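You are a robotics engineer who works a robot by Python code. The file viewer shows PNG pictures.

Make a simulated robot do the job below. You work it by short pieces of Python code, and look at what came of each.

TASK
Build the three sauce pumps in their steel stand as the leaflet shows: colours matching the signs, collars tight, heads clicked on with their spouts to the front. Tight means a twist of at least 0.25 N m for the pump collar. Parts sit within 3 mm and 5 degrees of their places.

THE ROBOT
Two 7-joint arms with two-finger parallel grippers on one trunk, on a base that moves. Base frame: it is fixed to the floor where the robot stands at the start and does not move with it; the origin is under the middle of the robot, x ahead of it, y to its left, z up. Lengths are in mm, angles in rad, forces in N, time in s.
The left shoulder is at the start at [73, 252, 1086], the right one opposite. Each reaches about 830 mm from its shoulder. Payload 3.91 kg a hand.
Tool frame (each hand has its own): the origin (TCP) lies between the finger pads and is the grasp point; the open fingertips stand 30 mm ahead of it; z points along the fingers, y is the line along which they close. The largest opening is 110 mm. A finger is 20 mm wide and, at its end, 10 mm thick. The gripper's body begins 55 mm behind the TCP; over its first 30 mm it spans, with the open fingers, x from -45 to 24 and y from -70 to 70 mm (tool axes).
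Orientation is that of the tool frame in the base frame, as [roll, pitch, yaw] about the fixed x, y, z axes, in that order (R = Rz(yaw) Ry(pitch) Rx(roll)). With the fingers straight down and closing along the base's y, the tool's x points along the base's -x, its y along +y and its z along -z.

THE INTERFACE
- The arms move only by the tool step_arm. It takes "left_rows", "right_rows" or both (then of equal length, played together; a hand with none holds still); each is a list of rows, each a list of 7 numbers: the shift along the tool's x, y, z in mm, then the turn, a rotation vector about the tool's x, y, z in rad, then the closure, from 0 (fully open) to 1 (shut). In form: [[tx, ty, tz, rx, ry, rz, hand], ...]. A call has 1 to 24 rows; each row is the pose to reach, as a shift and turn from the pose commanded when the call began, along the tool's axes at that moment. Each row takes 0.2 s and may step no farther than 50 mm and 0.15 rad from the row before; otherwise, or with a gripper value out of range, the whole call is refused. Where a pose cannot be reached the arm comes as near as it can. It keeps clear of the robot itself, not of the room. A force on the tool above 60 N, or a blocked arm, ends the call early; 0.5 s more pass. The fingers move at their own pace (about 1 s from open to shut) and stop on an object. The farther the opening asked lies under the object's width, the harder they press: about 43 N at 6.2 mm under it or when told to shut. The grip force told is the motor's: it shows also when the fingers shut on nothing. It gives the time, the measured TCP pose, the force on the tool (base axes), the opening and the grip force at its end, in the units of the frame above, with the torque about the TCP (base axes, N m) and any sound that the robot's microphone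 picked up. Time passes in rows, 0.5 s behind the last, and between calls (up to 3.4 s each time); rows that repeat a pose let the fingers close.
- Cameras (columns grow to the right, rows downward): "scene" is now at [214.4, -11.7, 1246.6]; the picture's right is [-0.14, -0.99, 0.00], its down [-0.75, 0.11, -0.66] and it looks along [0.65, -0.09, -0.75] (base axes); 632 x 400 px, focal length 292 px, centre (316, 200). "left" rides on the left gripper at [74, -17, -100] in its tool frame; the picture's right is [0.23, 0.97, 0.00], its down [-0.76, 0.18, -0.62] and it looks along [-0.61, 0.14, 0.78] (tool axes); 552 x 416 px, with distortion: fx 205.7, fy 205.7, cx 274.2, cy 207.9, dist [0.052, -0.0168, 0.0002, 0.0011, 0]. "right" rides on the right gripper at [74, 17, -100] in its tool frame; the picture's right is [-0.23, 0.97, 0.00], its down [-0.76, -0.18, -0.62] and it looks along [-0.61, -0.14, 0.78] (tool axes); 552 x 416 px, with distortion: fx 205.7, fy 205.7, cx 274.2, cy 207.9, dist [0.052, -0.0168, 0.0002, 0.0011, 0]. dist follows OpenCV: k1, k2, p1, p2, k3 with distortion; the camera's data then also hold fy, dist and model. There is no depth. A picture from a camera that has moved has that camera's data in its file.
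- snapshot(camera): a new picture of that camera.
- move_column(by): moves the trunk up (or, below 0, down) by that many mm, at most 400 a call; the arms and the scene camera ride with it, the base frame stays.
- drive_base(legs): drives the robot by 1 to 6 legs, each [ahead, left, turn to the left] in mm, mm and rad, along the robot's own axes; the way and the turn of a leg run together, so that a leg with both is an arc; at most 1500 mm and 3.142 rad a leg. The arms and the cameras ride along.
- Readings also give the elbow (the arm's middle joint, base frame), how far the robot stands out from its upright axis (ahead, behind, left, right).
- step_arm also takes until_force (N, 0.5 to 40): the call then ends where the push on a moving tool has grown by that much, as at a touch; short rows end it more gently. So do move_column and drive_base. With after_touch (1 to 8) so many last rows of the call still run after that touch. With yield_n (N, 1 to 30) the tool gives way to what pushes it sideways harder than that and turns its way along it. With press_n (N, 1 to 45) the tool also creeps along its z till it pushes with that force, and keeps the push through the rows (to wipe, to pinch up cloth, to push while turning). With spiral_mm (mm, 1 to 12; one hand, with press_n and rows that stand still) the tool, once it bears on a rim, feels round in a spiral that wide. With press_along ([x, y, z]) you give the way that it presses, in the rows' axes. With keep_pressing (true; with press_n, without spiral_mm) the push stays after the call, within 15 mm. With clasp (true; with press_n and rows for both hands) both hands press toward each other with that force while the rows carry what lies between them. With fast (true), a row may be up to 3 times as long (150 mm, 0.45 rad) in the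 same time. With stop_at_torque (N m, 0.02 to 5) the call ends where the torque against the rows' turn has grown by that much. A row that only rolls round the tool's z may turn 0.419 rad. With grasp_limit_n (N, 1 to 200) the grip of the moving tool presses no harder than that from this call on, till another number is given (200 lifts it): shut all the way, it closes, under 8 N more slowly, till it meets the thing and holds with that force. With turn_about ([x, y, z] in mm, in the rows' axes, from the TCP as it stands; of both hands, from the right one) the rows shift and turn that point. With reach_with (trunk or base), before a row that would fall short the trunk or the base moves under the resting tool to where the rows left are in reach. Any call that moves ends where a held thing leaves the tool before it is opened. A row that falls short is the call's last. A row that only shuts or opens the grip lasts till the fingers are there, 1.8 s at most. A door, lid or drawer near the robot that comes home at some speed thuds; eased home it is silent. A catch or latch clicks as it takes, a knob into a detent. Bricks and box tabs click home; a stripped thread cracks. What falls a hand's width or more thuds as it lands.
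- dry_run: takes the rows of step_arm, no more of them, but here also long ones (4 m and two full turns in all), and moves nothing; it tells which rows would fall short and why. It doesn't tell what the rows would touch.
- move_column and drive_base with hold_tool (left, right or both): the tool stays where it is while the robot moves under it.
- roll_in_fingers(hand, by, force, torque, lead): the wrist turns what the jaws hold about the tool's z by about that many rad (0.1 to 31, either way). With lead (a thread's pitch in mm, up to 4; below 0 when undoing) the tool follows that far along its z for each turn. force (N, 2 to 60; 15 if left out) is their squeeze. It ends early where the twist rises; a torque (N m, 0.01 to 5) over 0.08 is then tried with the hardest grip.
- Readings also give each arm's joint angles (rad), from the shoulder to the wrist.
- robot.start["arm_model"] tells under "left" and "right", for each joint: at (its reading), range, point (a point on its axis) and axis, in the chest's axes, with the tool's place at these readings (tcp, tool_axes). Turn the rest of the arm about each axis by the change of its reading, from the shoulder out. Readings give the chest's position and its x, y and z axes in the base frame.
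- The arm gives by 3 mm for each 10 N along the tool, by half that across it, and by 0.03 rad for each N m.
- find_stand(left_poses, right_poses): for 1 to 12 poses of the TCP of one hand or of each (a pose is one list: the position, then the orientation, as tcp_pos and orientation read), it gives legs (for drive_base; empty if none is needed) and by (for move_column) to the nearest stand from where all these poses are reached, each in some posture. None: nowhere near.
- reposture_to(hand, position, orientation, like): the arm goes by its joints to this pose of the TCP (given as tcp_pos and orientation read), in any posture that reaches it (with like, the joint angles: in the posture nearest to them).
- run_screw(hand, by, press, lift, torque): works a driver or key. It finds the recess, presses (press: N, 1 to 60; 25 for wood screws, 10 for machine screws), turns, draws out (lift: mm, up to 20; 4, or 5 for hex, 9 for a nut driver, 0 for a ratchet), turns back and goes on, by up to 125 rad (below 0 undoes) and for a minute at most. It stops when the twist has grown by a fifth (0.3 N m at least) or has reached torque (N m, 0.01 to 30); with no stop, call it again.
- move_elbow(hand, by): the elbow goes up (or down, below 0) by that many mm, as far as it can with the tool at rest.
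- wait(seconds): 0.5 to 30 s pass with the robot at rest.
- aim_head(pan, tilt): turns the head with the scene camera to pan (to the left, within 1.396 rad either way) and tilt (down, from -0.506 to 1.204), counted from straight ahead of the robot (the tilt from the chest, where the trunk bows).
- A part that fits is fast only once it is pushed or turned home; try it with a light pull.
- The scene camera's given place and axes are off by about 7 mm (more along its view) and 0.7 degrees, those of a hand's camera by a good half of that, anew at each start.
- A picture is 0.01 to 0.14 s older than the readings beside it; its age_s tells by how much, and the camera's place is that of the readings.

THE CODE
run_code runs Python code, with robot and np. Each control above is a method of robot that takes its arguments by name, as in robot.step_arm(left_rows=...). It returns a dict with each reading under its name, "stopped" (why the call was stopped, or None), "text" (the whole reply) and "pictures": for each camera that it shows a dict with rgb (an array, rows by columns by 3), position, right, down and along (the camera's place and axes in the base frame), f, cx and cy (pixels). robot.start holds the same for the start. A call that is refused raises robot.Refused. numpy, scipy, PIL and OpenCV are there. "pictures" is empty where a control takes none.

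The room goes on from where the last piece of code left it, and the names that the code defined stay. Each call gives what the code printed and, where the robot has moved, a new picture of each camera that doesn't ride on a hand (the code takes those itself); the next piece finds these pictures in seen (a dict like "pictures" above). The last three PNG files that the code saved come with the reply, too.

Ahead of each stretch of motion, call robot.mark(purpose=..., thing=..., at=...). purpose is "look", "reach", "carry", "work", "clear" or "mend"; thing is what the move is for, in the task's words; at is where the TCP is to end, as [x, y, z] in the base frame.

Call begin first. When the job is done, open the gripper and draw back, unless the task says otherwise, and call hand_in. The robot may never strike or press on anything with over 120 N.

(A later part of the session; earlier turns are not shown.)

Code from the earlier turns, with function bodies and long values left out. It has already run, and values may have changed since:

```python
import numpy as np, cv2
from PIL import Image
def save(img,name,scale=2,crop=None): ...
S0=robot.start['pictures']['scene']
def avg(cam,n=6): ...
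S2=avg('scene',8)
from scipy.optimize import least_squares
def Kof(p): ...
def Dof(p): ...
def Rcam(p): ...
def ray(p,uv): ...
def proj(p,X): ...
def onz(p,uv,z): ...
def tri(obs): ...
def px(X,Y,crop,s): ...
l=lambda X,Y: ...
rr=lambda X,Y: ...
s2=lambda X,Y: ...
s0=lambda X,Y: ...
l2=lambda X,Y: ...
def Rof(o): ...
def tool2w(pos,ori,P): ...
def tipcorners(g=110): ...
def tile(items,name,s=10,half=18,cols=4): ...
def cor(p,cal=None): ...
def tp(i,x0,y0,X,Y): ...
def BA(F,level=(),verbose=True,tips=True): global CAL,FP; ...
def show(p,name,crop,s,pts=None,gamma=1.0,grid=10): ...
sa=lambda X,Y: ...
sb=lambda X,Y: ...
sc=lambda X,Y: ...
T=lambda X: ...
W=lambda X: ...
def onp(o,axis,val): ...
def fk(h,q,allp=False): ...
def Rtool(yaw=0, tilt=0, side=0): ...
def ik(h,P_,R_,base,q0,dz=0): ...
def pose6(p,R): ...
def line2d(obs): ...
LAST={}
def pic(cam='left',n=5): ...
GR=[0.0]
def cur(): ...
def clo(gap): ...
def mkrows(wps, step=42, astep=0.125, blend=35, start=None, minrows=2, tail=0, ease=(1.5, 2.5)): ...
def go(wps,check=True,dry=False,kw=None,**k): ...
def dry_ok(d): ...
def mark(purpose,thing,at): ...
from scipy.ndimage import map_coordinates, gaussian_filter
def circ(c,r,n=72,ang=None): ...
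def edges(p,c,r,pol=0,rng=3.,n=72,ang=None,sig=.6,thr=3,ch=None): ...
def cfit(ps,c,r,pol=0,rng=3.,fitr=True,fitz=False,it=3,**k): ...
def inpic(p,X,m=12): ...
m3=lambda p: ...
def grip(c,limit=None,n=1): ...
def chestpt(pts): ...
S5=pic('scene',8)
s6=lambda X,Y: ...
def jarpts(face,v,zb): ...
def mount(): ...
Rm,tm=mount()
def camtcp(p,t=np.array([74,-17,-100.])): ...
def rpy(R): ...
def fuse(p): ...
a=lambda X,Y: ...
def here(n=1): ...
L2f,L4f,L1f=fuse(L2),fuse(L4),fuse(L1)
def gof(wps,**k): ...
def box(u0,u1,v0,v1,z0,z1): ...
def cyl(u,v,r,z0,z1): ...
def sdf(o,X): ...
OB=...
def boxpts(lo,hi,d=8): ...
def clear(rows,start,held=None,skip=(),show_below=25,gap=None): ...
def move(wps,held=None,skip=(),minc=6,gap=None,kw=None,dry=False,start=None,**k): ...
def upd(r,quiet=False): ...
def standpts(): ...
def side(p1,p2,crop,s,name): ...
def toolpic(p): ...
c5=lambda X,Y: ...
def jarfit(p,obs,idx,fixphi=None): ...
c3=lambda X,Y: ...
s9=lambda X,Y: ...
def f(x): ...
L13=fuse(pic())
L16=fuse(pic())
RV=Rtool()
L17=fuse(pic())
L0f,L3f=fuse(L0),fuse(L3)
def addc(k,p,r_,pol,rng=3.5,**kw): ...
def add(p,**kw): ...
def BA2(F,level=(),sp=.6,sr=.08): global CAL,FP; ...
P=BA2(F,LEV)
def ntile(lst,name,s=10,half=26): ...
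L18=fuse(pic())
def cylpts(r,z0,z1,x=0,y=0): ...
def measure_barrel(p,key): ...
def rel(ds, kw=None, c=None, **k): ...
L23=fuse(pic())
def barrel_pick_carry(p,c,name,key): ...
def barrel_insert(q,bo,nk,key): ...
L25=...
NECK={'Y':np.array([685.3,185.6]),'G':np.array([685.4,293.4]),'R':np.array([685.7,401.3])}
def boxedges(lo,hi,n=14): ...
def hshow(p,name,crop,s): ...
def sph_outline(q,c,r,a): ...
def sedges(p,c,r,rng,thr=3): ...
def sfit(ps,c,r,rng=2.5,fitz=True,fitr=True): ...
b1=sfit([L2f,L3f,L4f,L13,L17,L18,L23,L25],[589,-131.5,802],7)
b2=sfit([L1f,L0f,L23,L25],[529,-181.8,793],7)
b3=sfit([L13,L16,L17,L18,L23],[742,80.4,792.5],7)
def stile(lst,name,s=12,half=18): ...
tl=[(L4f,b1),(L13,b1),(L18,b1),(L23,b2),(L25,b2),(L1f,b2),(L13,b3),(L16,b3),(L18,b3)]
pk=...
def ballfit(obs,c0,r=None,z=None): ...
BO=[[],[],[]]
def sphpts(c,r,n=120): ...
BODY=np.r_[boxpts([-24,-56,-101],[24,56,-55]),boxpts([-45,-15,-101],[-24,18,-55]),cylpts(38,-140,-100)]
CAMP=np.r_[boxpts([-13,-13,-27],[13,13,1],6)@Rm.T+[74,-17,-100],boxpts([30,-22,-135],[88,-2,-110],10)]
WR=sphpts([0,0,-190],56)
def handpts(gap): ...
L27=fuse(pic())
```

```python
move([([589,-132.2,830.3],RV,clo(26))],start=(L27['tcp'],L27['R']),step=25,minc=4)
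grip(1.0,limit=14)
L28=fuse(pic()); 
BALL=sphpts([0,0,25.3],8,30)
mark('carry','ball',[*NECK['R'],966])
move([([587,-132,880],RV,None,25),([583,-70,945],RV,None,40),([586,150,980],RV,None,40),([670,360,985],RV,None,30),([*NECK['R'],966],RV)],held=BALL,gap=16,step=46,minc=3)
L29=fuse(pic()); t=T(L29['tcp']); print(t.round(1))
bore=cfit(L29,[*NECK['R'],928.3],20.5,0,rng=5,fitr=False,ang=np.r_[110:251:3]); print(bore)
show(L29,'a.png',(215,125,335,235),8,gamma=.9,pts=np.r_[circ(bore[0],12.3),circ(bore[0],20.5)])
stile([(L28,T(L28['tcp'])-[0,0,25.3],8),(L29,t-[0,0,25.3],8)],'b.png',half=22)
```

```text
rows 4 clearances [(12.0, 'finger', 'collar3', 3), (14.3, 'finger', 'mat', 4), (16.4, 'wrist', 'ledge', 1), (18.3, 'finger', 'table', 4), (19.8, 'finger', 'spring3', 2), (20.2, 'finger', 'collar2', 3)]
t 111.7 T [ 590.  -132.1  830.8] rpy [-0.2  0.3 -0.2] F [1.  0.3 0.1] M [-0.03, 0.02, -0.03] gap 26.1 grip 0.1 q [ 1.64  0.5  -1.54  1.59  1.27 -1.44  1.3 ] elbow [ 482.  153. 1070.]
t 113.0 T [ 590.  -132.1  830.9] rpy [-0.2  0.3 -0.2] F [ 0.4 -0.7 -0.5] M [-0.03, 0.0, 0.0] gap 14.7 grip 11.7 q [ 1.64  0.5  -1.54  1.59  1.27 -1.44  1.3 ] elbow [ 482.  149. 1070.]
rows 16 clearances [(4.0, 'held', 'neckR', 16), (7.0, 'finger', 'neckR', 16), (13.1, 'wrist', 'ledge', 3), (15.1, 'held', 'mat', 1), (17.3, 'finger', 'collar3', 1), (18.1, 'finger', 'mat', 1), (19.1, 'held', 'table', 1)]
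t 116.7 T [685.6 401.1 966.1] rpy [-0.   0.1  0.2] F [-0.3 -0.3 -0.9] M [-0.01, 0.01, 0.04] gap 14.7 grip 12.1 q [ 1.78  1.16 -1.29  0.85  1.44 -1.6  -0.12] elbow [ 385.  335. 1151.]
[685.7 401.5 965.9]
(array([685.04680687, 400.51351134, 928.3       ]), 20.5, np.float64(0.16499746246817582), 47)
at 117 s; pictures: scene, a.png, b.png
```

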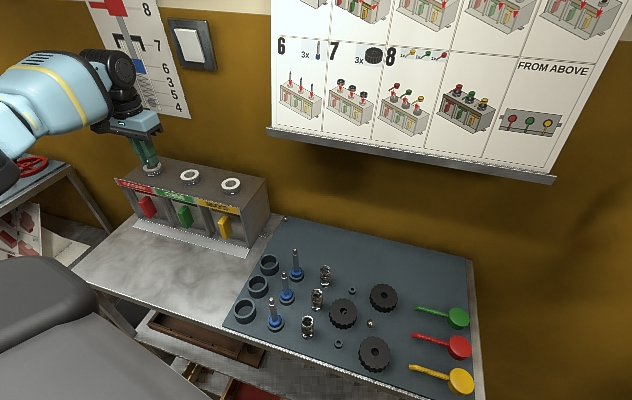

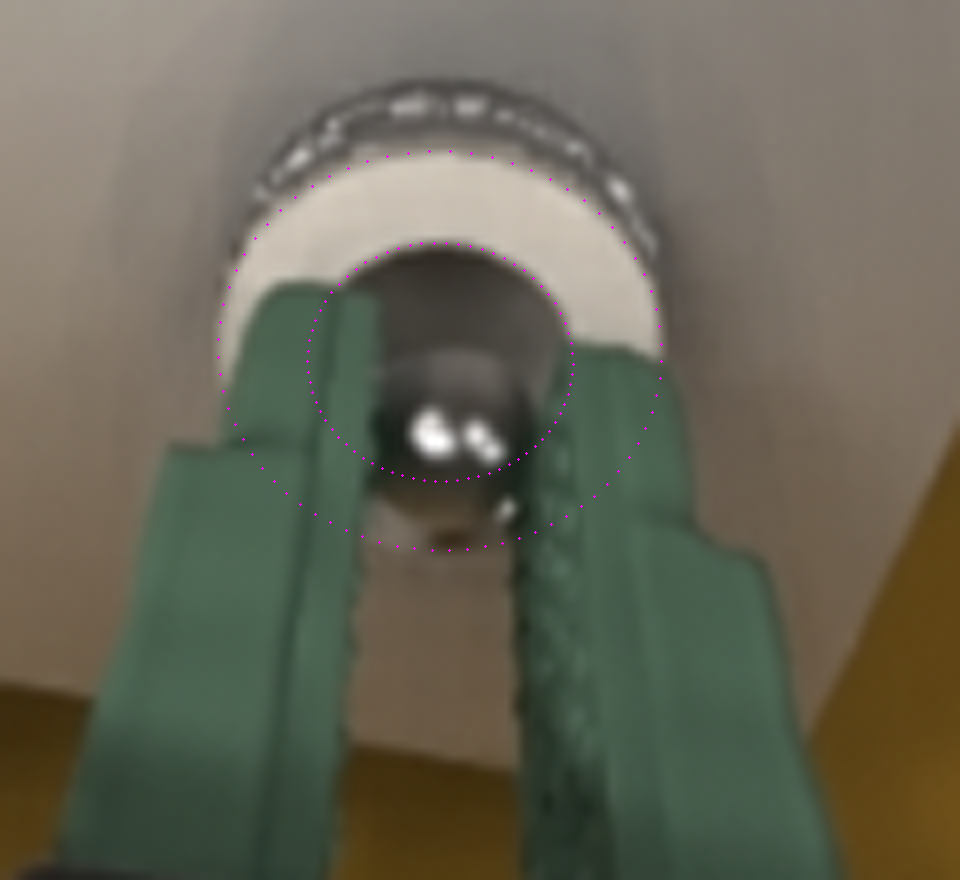

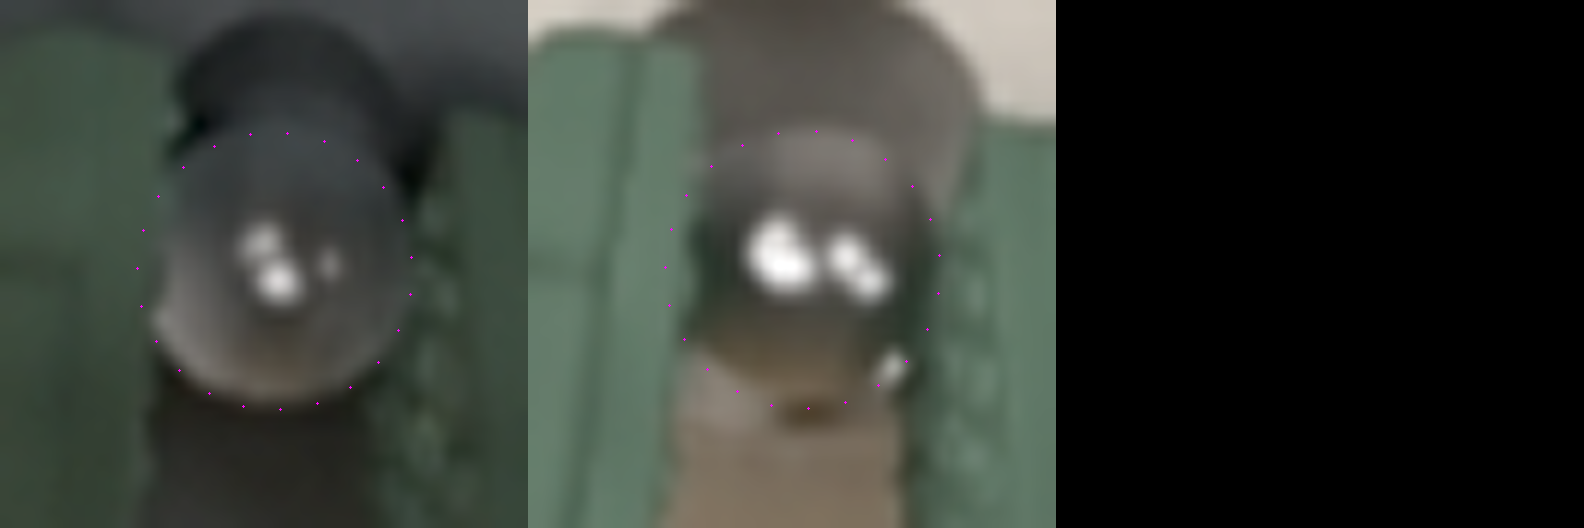

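```python
rel([(-0.3,-0.8,-5)],step=6,minrows=2)
grip(clo(26))
L30=fuse(pic()); show(L30,'b.png',(215,125,335,235),6,gamma=.7)
# best hand turn for the ball between the collars
for yaw in(-45,-30,-20,-10,0,10,20,30,45,60,90):
    R=Rtool(yaw); X=T(handpts(24)['finger']@R.T+W([529,-182,819.5])); print(yaw,[round(sdf(OB[f'collar{i}'],X).min(),1) for i in(1,2,3)])
```

```text
t 117.7 T [686.  400.5 961. ] rpy [ 0.  -0.1  0.2] F [ 0.2 -0.3  0.6] M [0.0, 0.0, -0.01] gap 14.7 grip 12.5 q [ 1.77  1.16 -1.29  0.85  1.45 -1.59 -0.12] elbow [ 386.  335. 1149.]
t 118.3 T [686.1 400.6 960.9] rpy [ 0.  -0.1  0.2] F [-0.   0.2  0.6] M [-0.02, 0.01, 0.02] gap 25.8 grip 0.1 q [ 1.77  1.16 -1.29  0.85  1.45 -1.59 -0.12] elbow [ 386.  335. 1149.]
   > heard: thud
-45 [np.float64(1.0), np.float64(2.1), np.float64(14.3)]
-30 [np.float64(2.9), np.float64(1.0), np.float64(20.6)]
-20 [np.float64(7.0), np.float64(1.0), np.float64(23.0)]
-10 [np.float64(11.8), np.float64(1.0), np.float64(23.4)]
0 [np.float64(15.1), np.float64(1.0), np.float64(21.0)]
10 [np.float64(17.5), np.float64(1.0), np.float64(17.5)]
20 [np.float64(17.8), np.float64(1.0), np.float64(12.8)]
30 [np.float64(15.4), np.float64(1.0), np.float64(8.6)]
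45 [np.float64(9.9), np.float64(3.5), np.float64(4.5)]
60 [np.float64(3.3), np.float64(10.3), np.float64(3.7)]
90 [np.float64(1.0), np.float64(18.1), np.float64(3.9)]
at 119 s; pictures: scene, b.png
```

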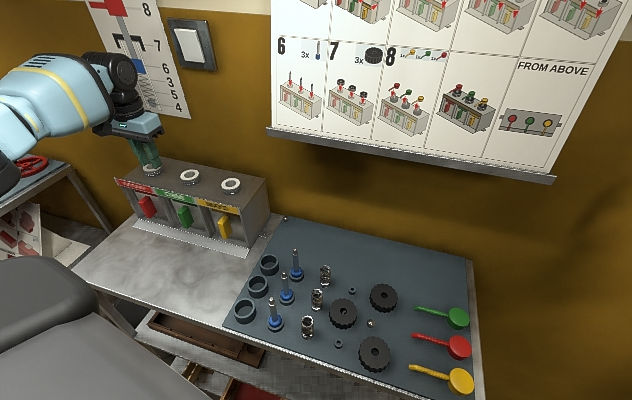

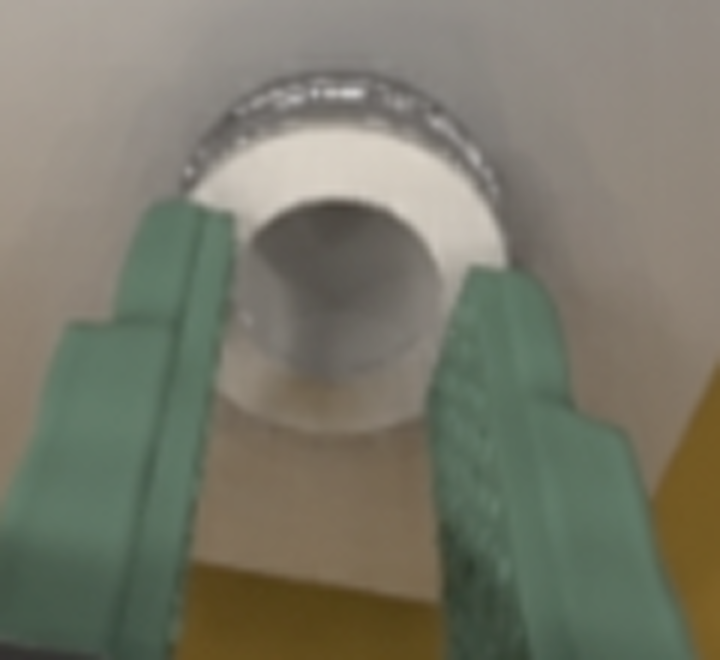

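```python
mark('reach','ball',[529,-182,821])
move([([682,398,982],RV,None,12),([590,200,980],RV,None,40),([540,-90,945],RV,clo(23),40),([529,-182,860],RV,clo(23))],step=48,minc=0)
L31=fuse(pic()); print(T(L31['tcp']).round(1))
stile([(L31,[529,-182,795.5],8)],'b.png',half=22)
show(L31,'a.png',(0,0,552,300),2,gamma=.9)
```

```text
rows 16 clearances [(5.6, 'finger', 'neckR', 1), (22.0, 'finger', 'collar2', 16), (22.5, 'finger', 'sign', 5), (23.0, 'finger', 'neckG', 3), (23.6, 'finger', 'stand', 1)]
t 122.6 T [ 526.8 -181.4  860.5] rpy [ 0.3 -0.1 -0.1] F [-0.3  0.3  0.1] M [0.02, 0.07, 0.0] gap 25.5 grip 0.0 q [ 1.66  0.41 -1.53  1.76  1.26 -1.54  1.54] elbow [ 491.  120. 1073.]
[ 526.5 -182.1  860.9]
at 123 s; pictures: scene, b.png, a.png
```

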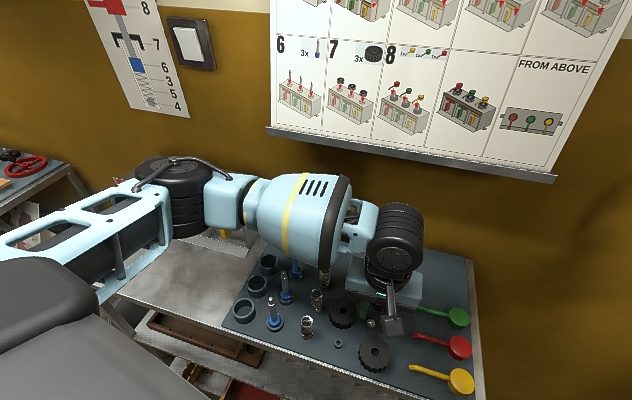

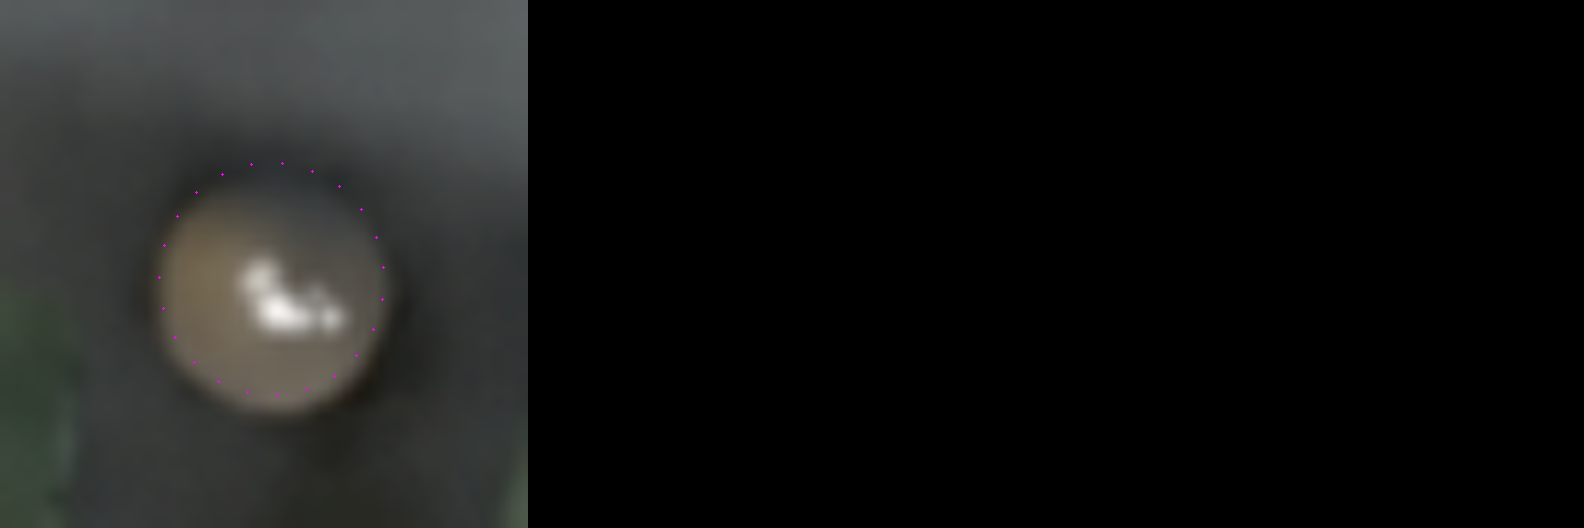

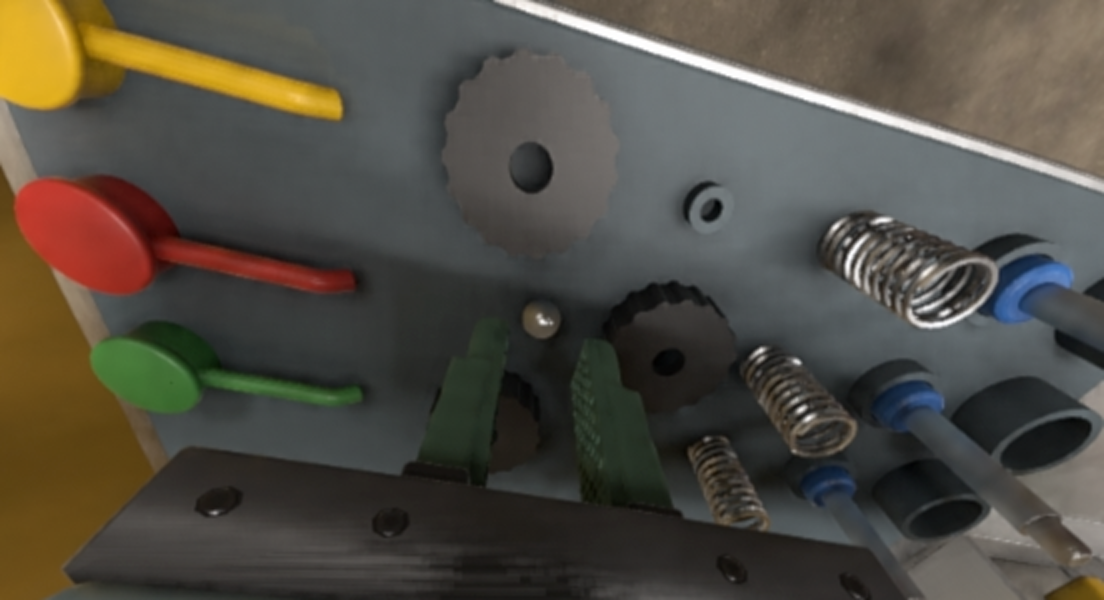

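```python
move([([530,-182.2,840],RV,clo(22),4),([530.3,-182.2,821.3],RV,clo(22))],start=(L31['tcp'],L31['R']),step=16,minc=1.5)
grip(1.0,limit=14)
L32=fuse(pic())
stile([(L32,T(L32['tcp'])-[0,0,25.3],8)],'b.png',half=22)
assert 13<LAST['left_finger_gap']<17
mark('carry','ball',[*NECK['G'],962])
move([([530,-182,875],RV,None,25),([545,-90,945],RV,None,40),([590,150,980],RV,None,40),([675,275,982],RV,None,20),([*NECK['G'],962],RV)],held=BALL,gap=16,step=46,minc=-1)
def ballcheck(key):
    p=fuse(pic()); t=T(p['tcp'])
    bore=cfit(p,[*NECK[key],928.3],20.5,0,rng=5,fitr=False,ang=np.r_[120:241:3]); print(t.round(1),bore)
    show(p,'a.png',(215,125,335,235),6,gamma=.9,pts=np.r_[circ(bore[0],12.3),circ(bore[0],20.5)])
    return p,bore[0]-t
L33,d=ballcheck('G'); print(d)
```

```text
rows 5 clearances [(2.9, 'finger', 'collar2', 5), (5.3, 'finger', 'mat', 5), (9.3, 'finger', 'table', 5), (16.3, 'finger', 'collar1', 3), (19.9, 'finger', 'collar3', 5)]
t 123.8 T [ 530.7 -180.9  819.9] rpy [-0.   0.5 -0. ] F [ 0.8  0.6 -0.3] M [0.0, -0.03, 0.0] gap 22.3 grip 0.0 q [ 1.61  0.4  -1.58  1.68  1.22 -1.46  1.5 ] elbow [ 482.  118. 1053.]
t 124.8 T [ 530.6 -181.   819.8] rpy [-0.   0.5 -0. ] F [-0.5  0.6 -0.2] M [-0.02, -0.04, 0.0] gap 14.6 grip 12.0 q [ 1.61  0.4  -1.58  1.68  1.22 -1.46  1.5 ] elbow [ 482.  118. 1053.]
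rows 15 clearances [(-0.0, 'held', 'neckG', 15), (3.0, 'finger', 'neckG', 15), (4.5, 'held', 'mat', 1), (5.8, 'finger', 'collar2', 1), (6.7, 'wrist', 'switch', 15), (7.5, 'finger', 'mat', 1), (8.5, 'held', 'table', 1)]
t 128.2 T [685.9 292.8 962.7] rpy [-0.1 -0.2 -0.2] F [-0.3  0.1 -0.4] M [0.03, -0.01, -0.03] gap 14.6 grip 11.6 q [ 1.77  1.18 -1.33  1.23  1.48 -1.59  0.24] elbow [ 380.  340. 1151.]
[686.2 293.8 962.5] (array([685.68761552, 293.62277701, 928.3       ]), 20.5, np.float64(0.11885654714673159), 41)
[ -0.47683441  -0.22280808 -34.23941786]
at 128 s; pictures: scene, b.png, a.png
```

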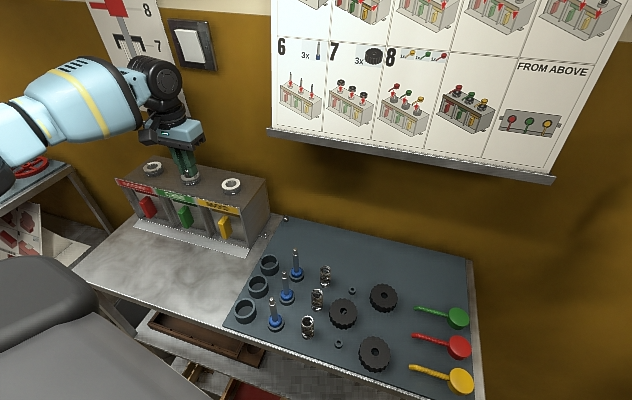

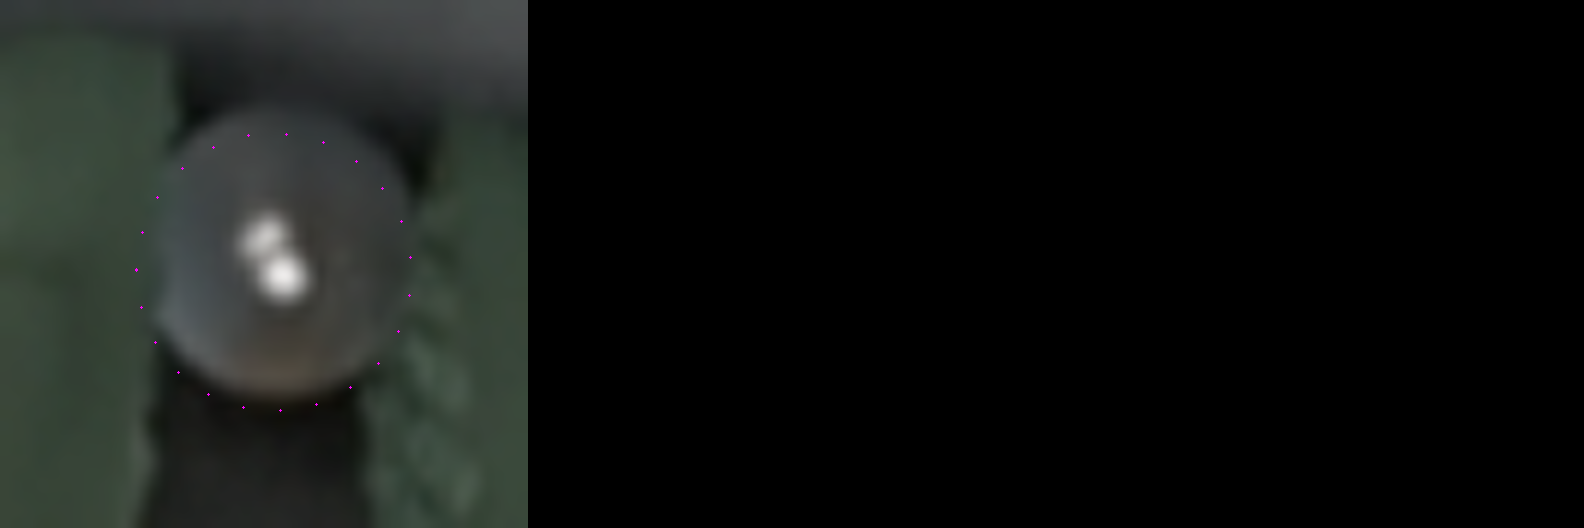

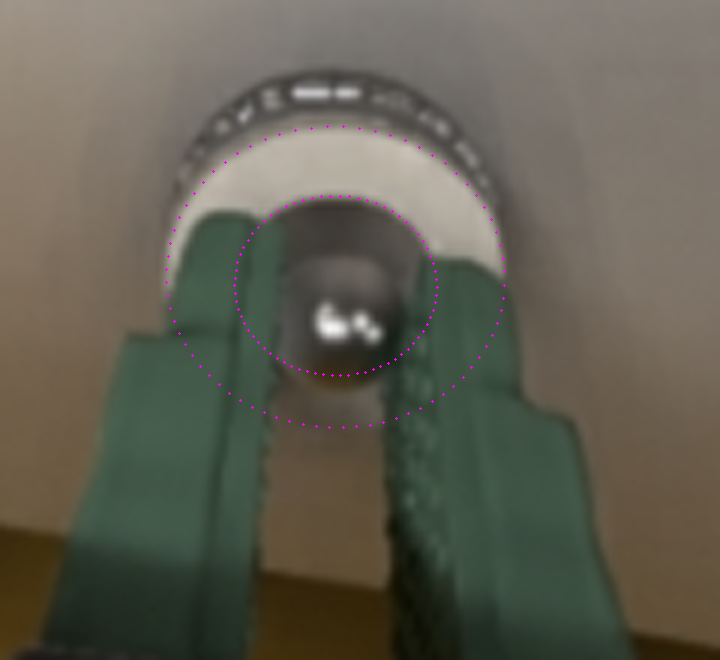

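```python
grip(clo(28))
B3=np.array([740,79,793.8])
def b3pose(th,ps,x=4,z=26.5):
    R=Rtool(ps,th); return B3-T(R@np.array([x,0,z])),R
def poseclear(t,R,gap,skip=()):
    out=[]
    for hk,X in handpts(gap).items():
        X=T(X@R.T+W(t))
        for k,o in OB.items():
            if k not in skip: out.append((round(float(sdf(o,X).min()),1),hk,k))
    return sorted(out)[:5]
OB['bolt']=cyl(686,116,10,780,790)
for th in(30,35,40,45):
    for ps in(20,26,32,38):
        t,R=b3pose(th,ps); print(th,ps,poseclear(t,R,26,('mat','table')))
```

```text
t 128.8 T [685.9 292.9 962.7] rpy [-0.1 -0.2 -0.2] F [ 0.3 -0.6 -0.5] M [0.0, 0.02, 0.01] gap 27.8 grip 0.0 q [ 1.77  1.18 -1.33  1.23  1.48 -1.59  0.24] elbow [ 380.  340. 1151.]
   > heard: thud
30 20 [(2.0, 'body', 'stand'), (6.8, 'finger', 'wall'), (13.1, 'cam', 'rod3'), (20.3, 'finger', 'stand'), (21.3, 'body', 'wall')]
30 26 [(5.0, 'finger', 'wall'), (5.9, 'body', 'stand'), (11.7, 'cam', 'rod3'), (18.3, 'body', 'wall'), (21.0, 'finger', 'stand')]
30 32 [(3.5, 'finger', 'wall'), (10.3, 'body', 'stand'), (12.3, 'body', 'wall'), (16.7, 'cam', 'rod3'), (21.3, 'finger', 'stand')]
30 38 [(2.3, 'finger', 'wall'), (6.5, 'body', 'wall'), (15.0, 'body', 'stand'), (21.5, 'finger', 'stand'), (25.1, 'wrist', 'ledge2')]
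35 20 [(4.5, 'body', 'stand'), (6.2, 'cam', 'rod3'), (7.1, 'finger', 'wall'), (20.9, 'finger', 'stand'), (27.3, 'finger', 'bolt')]
35 26 [(5.4, 'finger', 'wall'), (6.0, 'cam', 'rod3'), (9.1, 'body', 'stand'), (21.5, 'finger', 'stand'), (24.9, 'body', 'wall')]
35 32 [(3.9, 'finger', 'wall'), (9.2, 'cam', 'rod3'), (14.1, 'body', 'stand'), (18.5, 'body', 'wall'), (21.5, 'finger', 'stand')]
35 38 [(2.6, 'finger', 'wall'), (12.3, 'body', 'wall'), (19.5, 'body', 'stand'), (21.8, 'finger', 'stand'), (23.2, 'cam', 'rod3')]
40 20 [(1.8, 'cam', 'rod3'), (7.0, 'body', 'stand'), (7.6, 'finger', 'wall'), (21.6, 'finger', 'stand'), (24.2, 'cam', 'pcup3')]
40 26 [(-0.7, 'cam', 'rod3'), (5.8, 'finger', 'wall'), (12.2, 'body', 'stand'), (21.7, 'finger', 'stand'), (22.4, 'cam', 'pcup3')]
40 32 [(4.3, 'finger', 'wall'), (4.6, 'cam', 'rod3'), (17.9, 'body', 'stand'), (21.8, 'finger', 'stand'), (23.9, 'cam', 'pcup3')]
40 38 [(3.0, 'finger', 'wall'), (17.9, 'body', 'wall'), (21.5, 'cam', 'rod3'), (22.1, 'finger', 'stand'), (23.9, 'body', 'stand')]
45 20 [(-0.4, 'cam', 'rod3'), (8.2, 'finger', 'wall'), (9.3, 'body', 'stand'), (10.5, 'cam', 'pcup3'), (14.1, 'wrist', 'rod3')]
45 26 [(-5.1, 'cam', 'rod3'), (6.4, 'finger', 'wall'), (8.7, 'cam', 'pcup3'), (13.2, 'wrist', 'rod3'), (15.3, 'body', 'stand')]
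45 32 [(3.1, 'cam', 'rod3'), (4.8, 'finger', 'wall'), (10.0, 'cam', 'pcup3'), (10.1, 'wrist', 'rod3'), (21.6, 'body', 'stand')]
45 38 [(3.5, 'finger', 'wall'), (14.4, 'wrist', 'rod3'), (21.2, 'cam', 'rod3'), (21.3, 'cam', 'pcup3'), (22.5, 'finger', 'stand')]
at 129 s; pictures: scene
```

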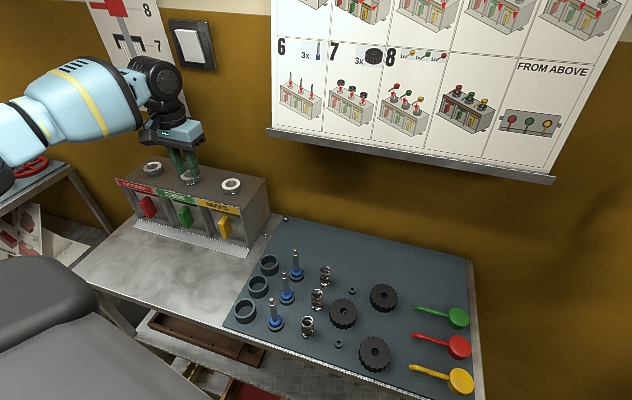

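```python
X,e=tri([(cor(S2),(245.5,53)),(cor(S5),(190,117.5)),(cor(S0),(104.5,46))]); print('wall',T(X),e)
t3,R3=b3pose(33,33); print(t3)
mark('reach','ball',t3)
pre3=t3+np.array([-22,-13,36])
w3=[([683,290,983],RV,None,12),([590,170,985],Rtool(15,15),None,35),([590,70,945],R3,clo(23),30),(t3+[-62,-18,66],R3,None,20),(pre3,R3)]
move(w3,step=40,minc=4)
L34=fuse(pic()); print(T(L34['tcp']).round(1),rpy(L34['R']))
stile([(L34,B3,8)],'b.png',half=22)
show(L34,'a.png',(0,0,552,300),3,gamma=.8,pts=W([[768,v,z] for v in range(0,130,10) for z in(780,)]+[[762,v,780] for v in range(0,130,10)]))
```

```text
wall [ 768.60675639  316.3835825  1027.8534748 ] [[-0.3, -0.2], [-0.0, 0.1], [0.4, 0.1]]
[730.70899597  72.96635144 818.20332619]
rows 14 clearances [(6.4, 'finger', 'neckG', 1), (7.1, 'wrist', 'switch', 1), (7.7, 'cam', 'rod3', 13), (18.9, 'finger', 'sign', 7), (20.1, 'wrist', 'ledge', 13), (24.4, 'finger', 'stand', 1), (24.8, 'wrist', 'ledge2', 14)]
t 132.6 T [709.   58.6 852.6] rpy [ -0.2 -32.8  33.1] F [ 1.   0.4 -0.1] M [-0.01, -0.01, -0.02] gap 23.3 grip 0.1 q [ 1.63  0.81 -1.54  1.63  0.73 -1.42  1.73] elbow [ 448.  248. 1082.]
[709.1  58.7 852.5] [ -0.14 -32.86  33.12]
at 133 s; pictures: scene, b.png, a.png
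```

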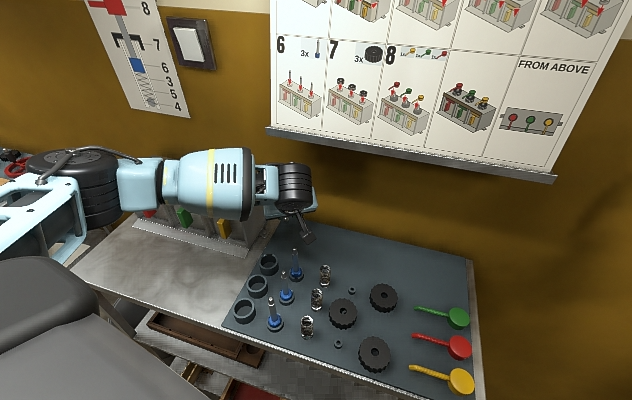

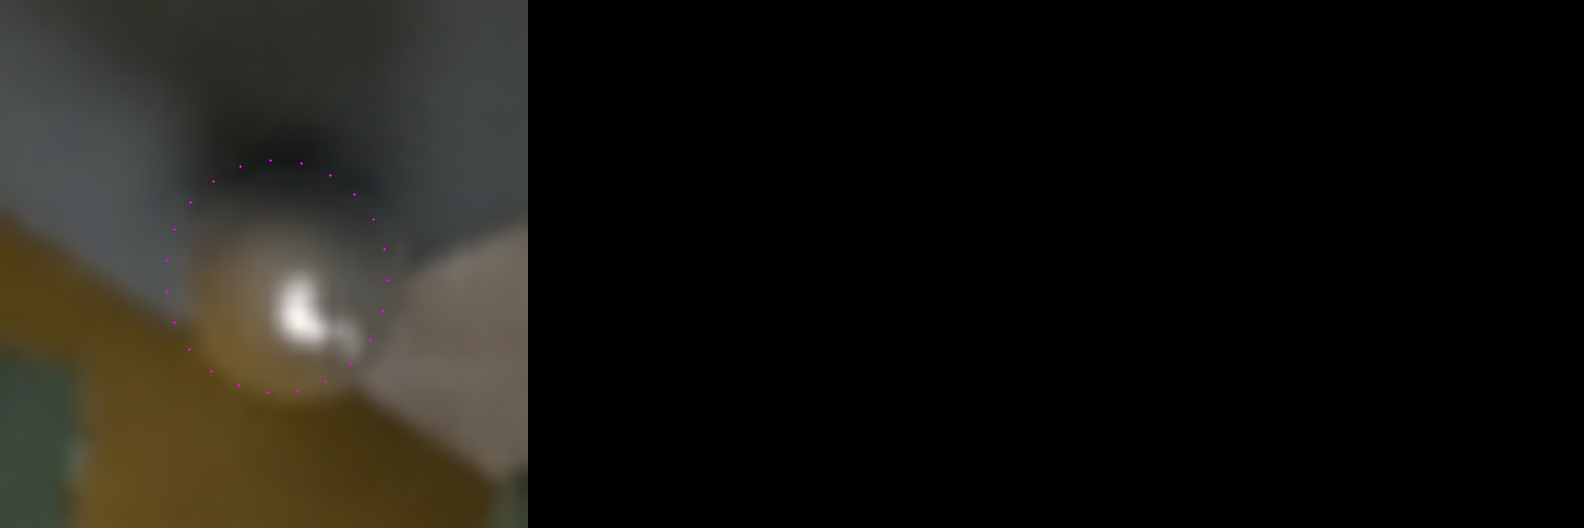

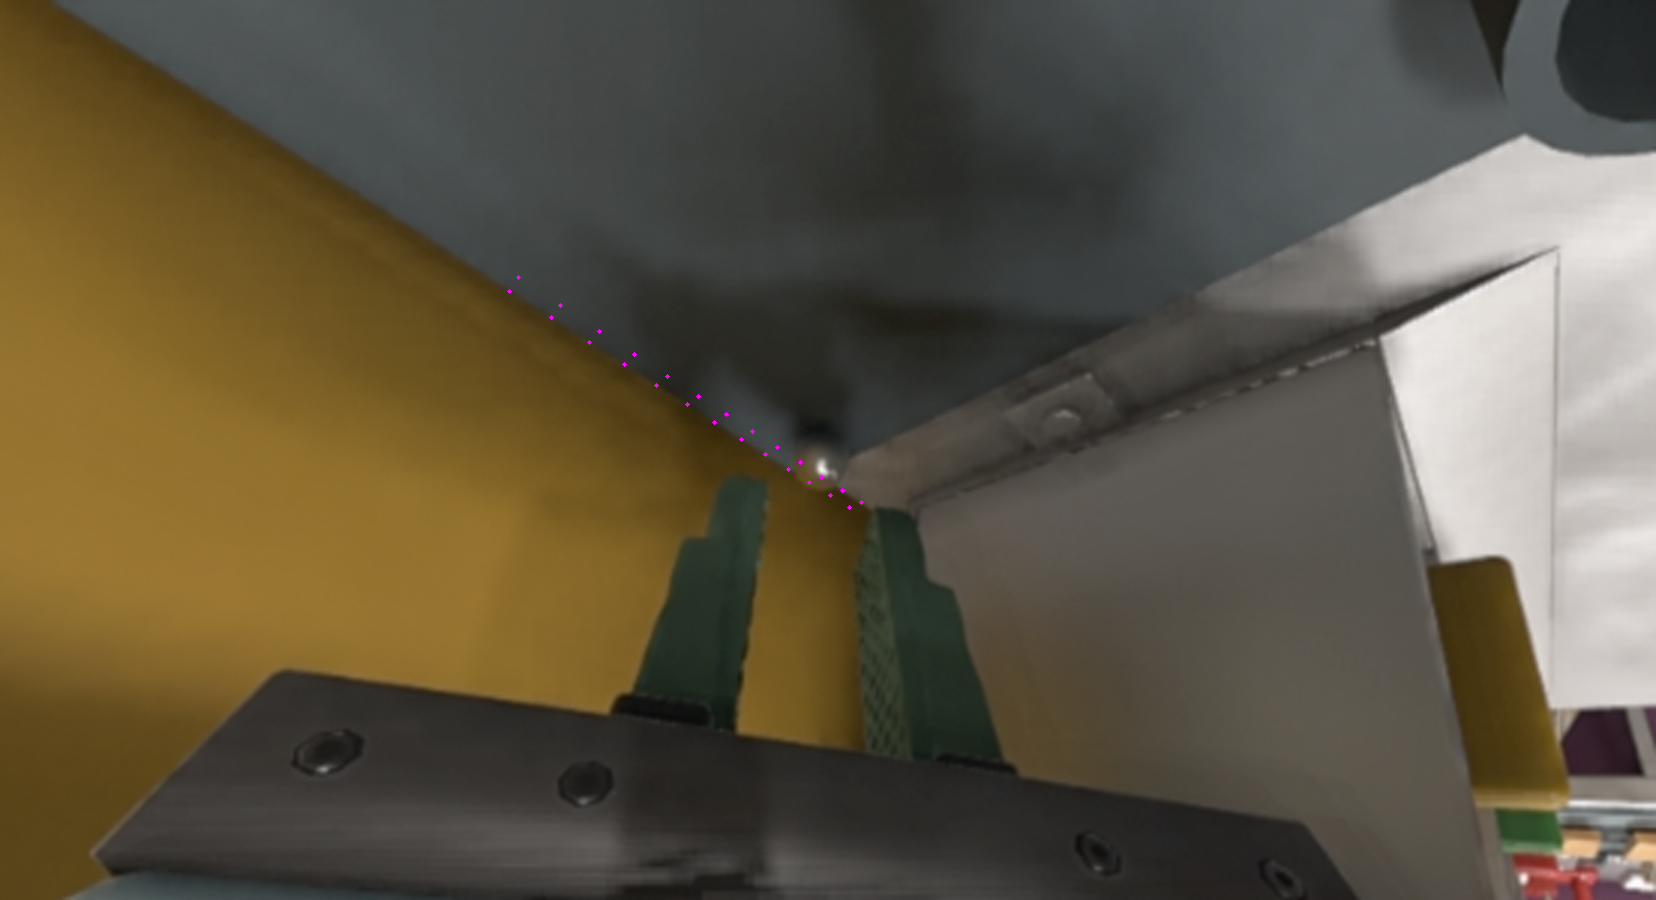

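```python
u=proj(cor(L34),W(B3))[0]; x0,y0=int(u[0])-22,int(u[1])-22
B3n=onp((L34,(x0+298.5/12-.5,y0+288.5/12-.5)),2,793.8); print(B3n)
B3=B3n*.8+B3*.2
t3,R3=b3pose(33,33,x=4.5,z=26.3); print(t3)
move([(t3+[-5,-3,10],R3,None,4),(t3,R3)],start=(L34['tcp'],L34['R']),step=8,minc=1,kw=dict(until_force=3),ease=(1,2))
L35=fuse(pic()); print(T(L35['tcp']).round(1),rpy(L35['R']))
print('ball in tool by map',(L35['R'].T@(W(B3)-L35['tcp'])).round(1))
stile([(L35,B3,8)],'b.png',half=30)
```

```text
[739.6  80.8 793.8]
[730.83203468  74.69406414 818.30791159]
rows 7 clearances [(1.7, 'finger', 'mat', 7), (4.2, 'finger', 'wall', 7), (5.7, 'finger', 'table', 7), (9.3, 'cam', 'rod3', 2), (11.7, 'body', 'stand', 7), (14.9, 'body', 'wall', 7), (21.0, 'finger', 'stand', 7)]
t 134.8 T [731.   74.8 820.1] rpy [ -0.3 -32.8  33.1] F [ 0.1  0.3 -0.9] M [0.01, -0.02, -0.01] gap 23.3 grip 0.2 q [ 1.58  0.78 -1.54  1.49  0.71 -1.31  1.68] elbow [ 448.  239. 1072.]
[730.8  75.2 820.4] [ -0.19 -32.88  33.16]
ball in tool by map [ 5.8 -0.4 28. ]
at 135 s; pictures: scene
```

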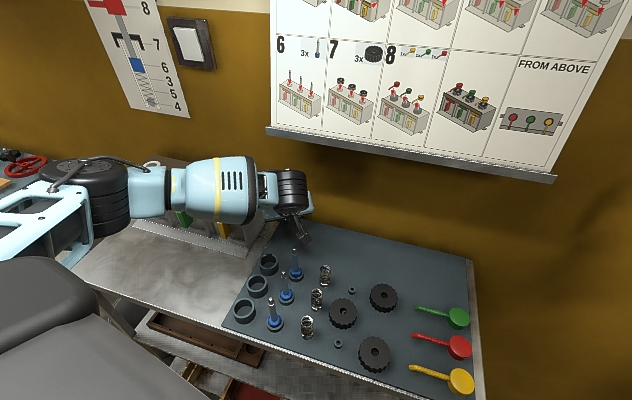

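```python
tips=np.array([[x,s*(LAST['left_finger_gap']/2+1),30] for x in(-10,10) for s in(1,-1)])
q=cor(L35); a=L35['rgb'][130:205,235:310]; a=cv2.resize((255*(a/255.)**.6).astype(np.uint8),None,fx=12,fy=12,interpolation=cv2.INTER_CUBIC)
for u in np.r_[sph_outline(q,B3,8,np.linspace(0,6.28,30)),proj(q,tips@L35['R'].T+L35['tcp'])]: cv2.circle(a,(int((u[0]-235+.5)*12),int((u[1]-130+.5)*12)),2,(255,0,255),-1)
Image.fromarray(a).save('c.png')
```

```text
at 135 s; pictures: c.png
```

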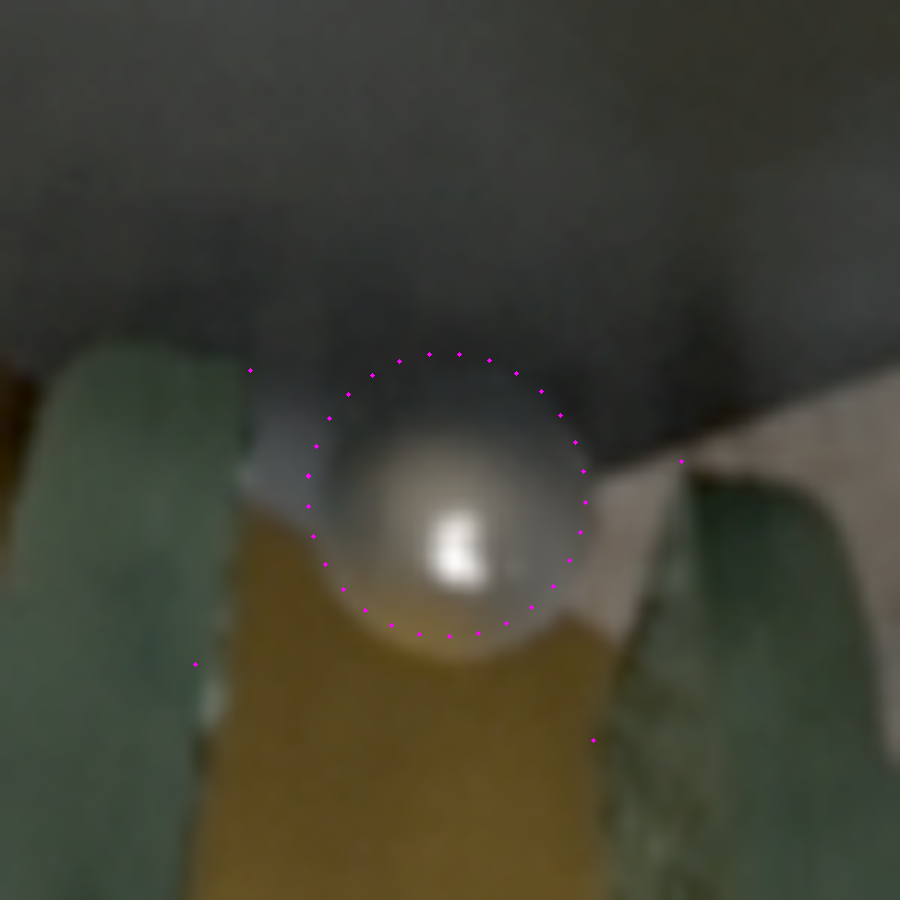

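```python
upd(robot.step_arm(left_rows=[[0,0,1.8,0,0,0,GR[0]]],until_force=2.5))
grip(1.0,limit=14)
L36=fuse(pic()); print(T(L36['tcp']).round(1))
def ballview(p,ct,name):
    q=cor(p); a=p['rgb'][130:205,235:310]; a=cv2.resize((255*(a/255.)**.6).astype(np.uint8),None,fx=10,fy=10,interpolation=cv2.INTER_CUBIC)
    for u in sph_outline(q,T(p['R']@np.array(ct)+p['tcp']),8,np.linspace(0,6.28,30)): cv2.circle(a,(int((u[0]-235+.5)*10),int((u[1]-130+.5)*10)),2,(255,0,255),-1)
    Image.fromarray(a).save(name)
ballview(L36,[4,0,25.5],'c.png')
```

```text
t 135.9 T [730.8  74.5 819.6] rpy [ -0.2 -32.8  33.1] F [ 0.1  0.5 -0.2] M [-0.04, 0.0, -0.02] gap 23.3 grip 0.0 q [ 1.58  0.78 -1.54  1.48  0.7  -1.31  1.68] elbow [ 449.  236. 1067.]
   > stopped in row 1 (left hand): the force on the tool changed by as much as was asked; the commanded pose now lies on the row's line, as far along as the tool got
t 137.2 T [730.8  74.6 819.6] rpy [ -0.2 -32.8  33.1] F [-0.6 -0.6  0. ] M [0.0, 0.0, -0.04] gap 14.8 grip 12.1 q [ 1.58  0.78 -1.54  1.48  0.7  -1.31  1.68] elbow [ 449.  236. 1067.]
[730.4  75.2 819. ]
at 137 s; pictures: scene, c.png
```

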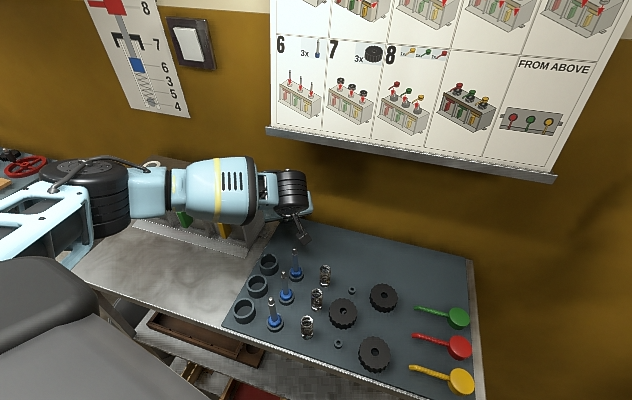

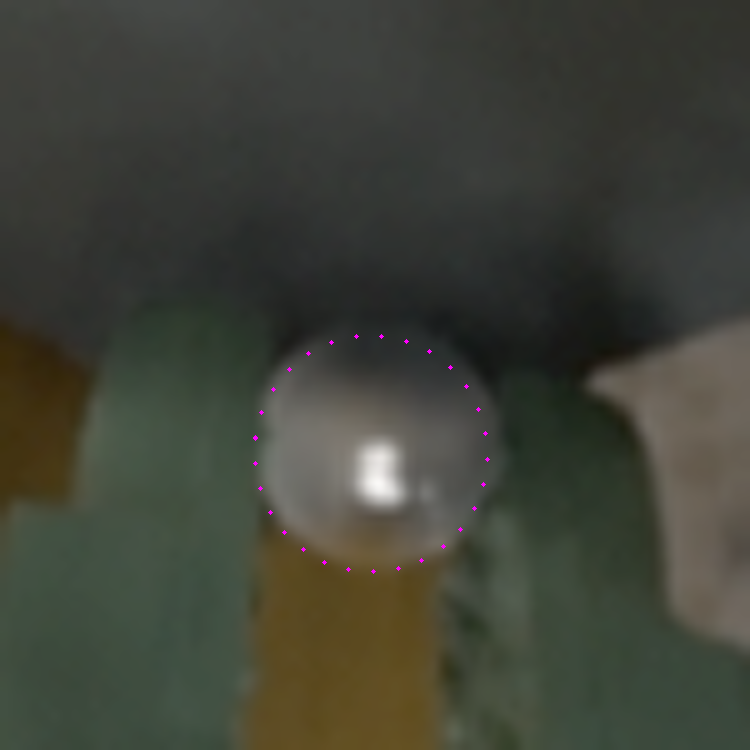

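```python
nY=NECK['Y']+[4.3,0]
mark('carry','ball',[*nY,963])
B3h=sphpts([4.5,0,25.5],8,30)
w=[(t3+[-20,-12,42],R3,None,15),(t3+[-62,-18,72],R3,None,20),([590,72,948],R3,None,30),([597,165,988],Rtool(12,12),None,30),([*(nY-[8,0]),985],RV,None,12),([*nY,963],RV)]
move(w,held=B3h,gap=16,step=38,minc=-1,skip=('mat',))
L37,d=ballcheck('Y'); print(d); ballview(L37,[4.5,0,25.5],'c.png')
```

```text
rows 14 clearances [(0.8, 'held', 'neckY', 14), (4.0, 'finger', 'neckY', 14), (6.1, 'wrist', 'switch', 14), (7.8, 'finger', 'wall', 1), (7.9, 'held', 'table', 1), (9.0, 'finger', 'table', 1), (10.4, 'cam', 'rod3', 2)]
t 140.5 T [689.5 184.3 962.6] rpy [ 0.3 -0.2 -0.1] F [-0.9 -0.3  0.3] M [0.0, 0.02, -0.01] gap 14.8 grip 12.6 q [ 1.8   1.06 -1.36  1.4   1.47 -1.61  0.52] elbow [ 407.  314. 1143.]
[689.4 185.2 962.4] (array([684.89450767, 184.3100517 , 928.3       ]), 20.5, np.float64(0.15703630851843947), 41)
[ -4.47376228  -0.92823592 -34.12349056]
at 140 s; pictures: scene, a.png, c.png
```

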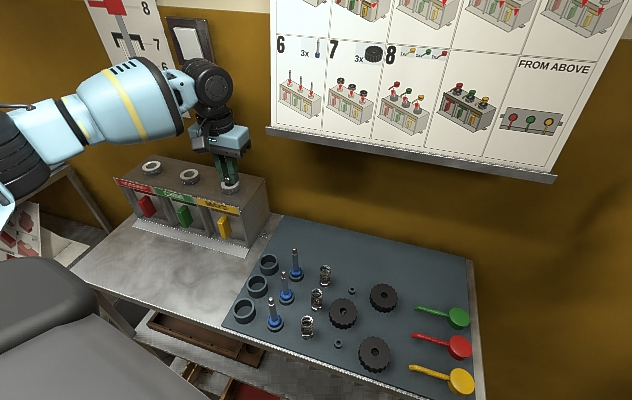

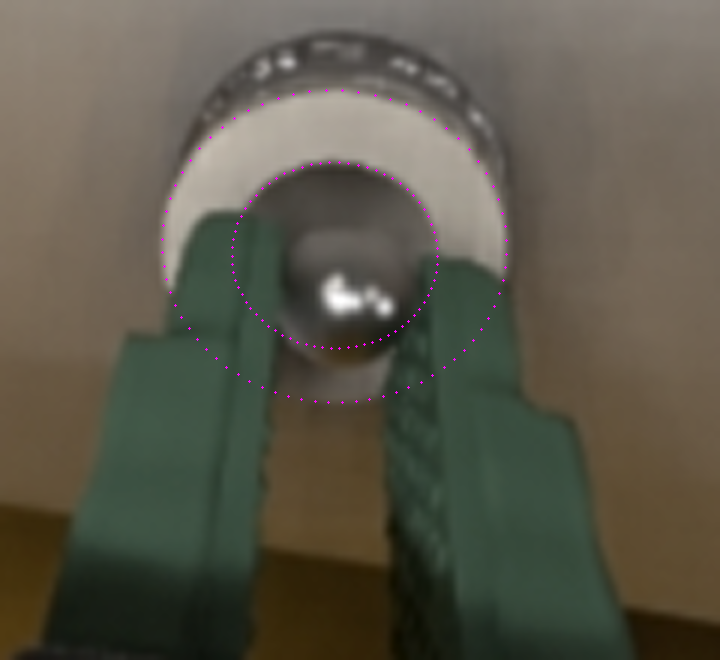

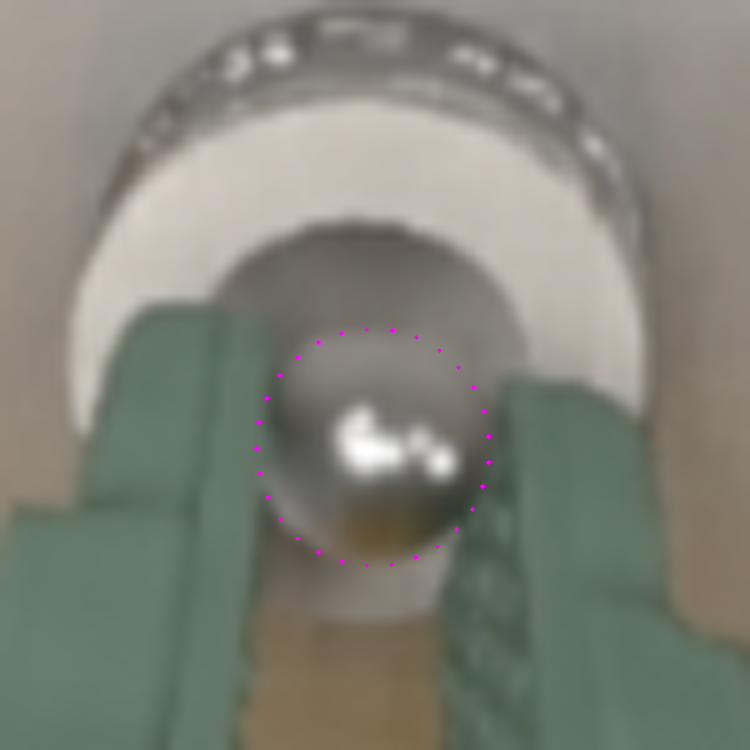

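```python
grip(clo(28))
mark('reach','spring',[588,-72,859])
move([([686,185,983],RV,None,12),([588,155,980],RV,clo(36),35),([584,-40,945],RV,None,25),([588,-72,898],RV)],step=46,minc=0)
L38=fuse(pic()); print(T(L38['tcp']).round(1))
show(L38,'a.png',(170,0,420,240),5,gamma=.9,pts=np.r_[circ([588,-72,843],11),circ([531.5,-72,843],11),circ([531.5,-72,785.5],11)])
```

```text
t 141.0 T [689.6 184.5 962.5] rpy [ 0.3 -0.2 -0.1] F [-0.1 -0.  -0.7] M [0.01, -0.03, -0.01] gap 27.6 grip 0.1 q [ 1.8   1.06 -1.36  1.4   1.47 -1.61  0.52] elbow [ 407.  314. 1143.]
rows 10 clearances [(6.8, 'finger', 'neckY', 1), (7.8, 'wrist', 'switch', 1), (11.1, 'wrist', 'ledge', 10), (14.4, 'finger', 'rod3', 8), (19.4, 'wrist', 'leaflet', 9), (22.3, 'finger', 'spring3', 10), (22.4, 'finger', 'sign', 3)]
t 144.2 T [588.3 -71.7 899.5] rpy [ 0.  -0.1 -0.1] F [-0.3 -0.1 -0.4] M [-0.02, 0.04, 0.01] gap 36.2 grip 0.0 q [ 1.72  0.7  -1.46  1.78  1.36 -1.55  1.27] elbow [ 471.  214. 1099.]
[588.4 -71.4 899.7]
at 144 s; pictures: scene, a.png
```

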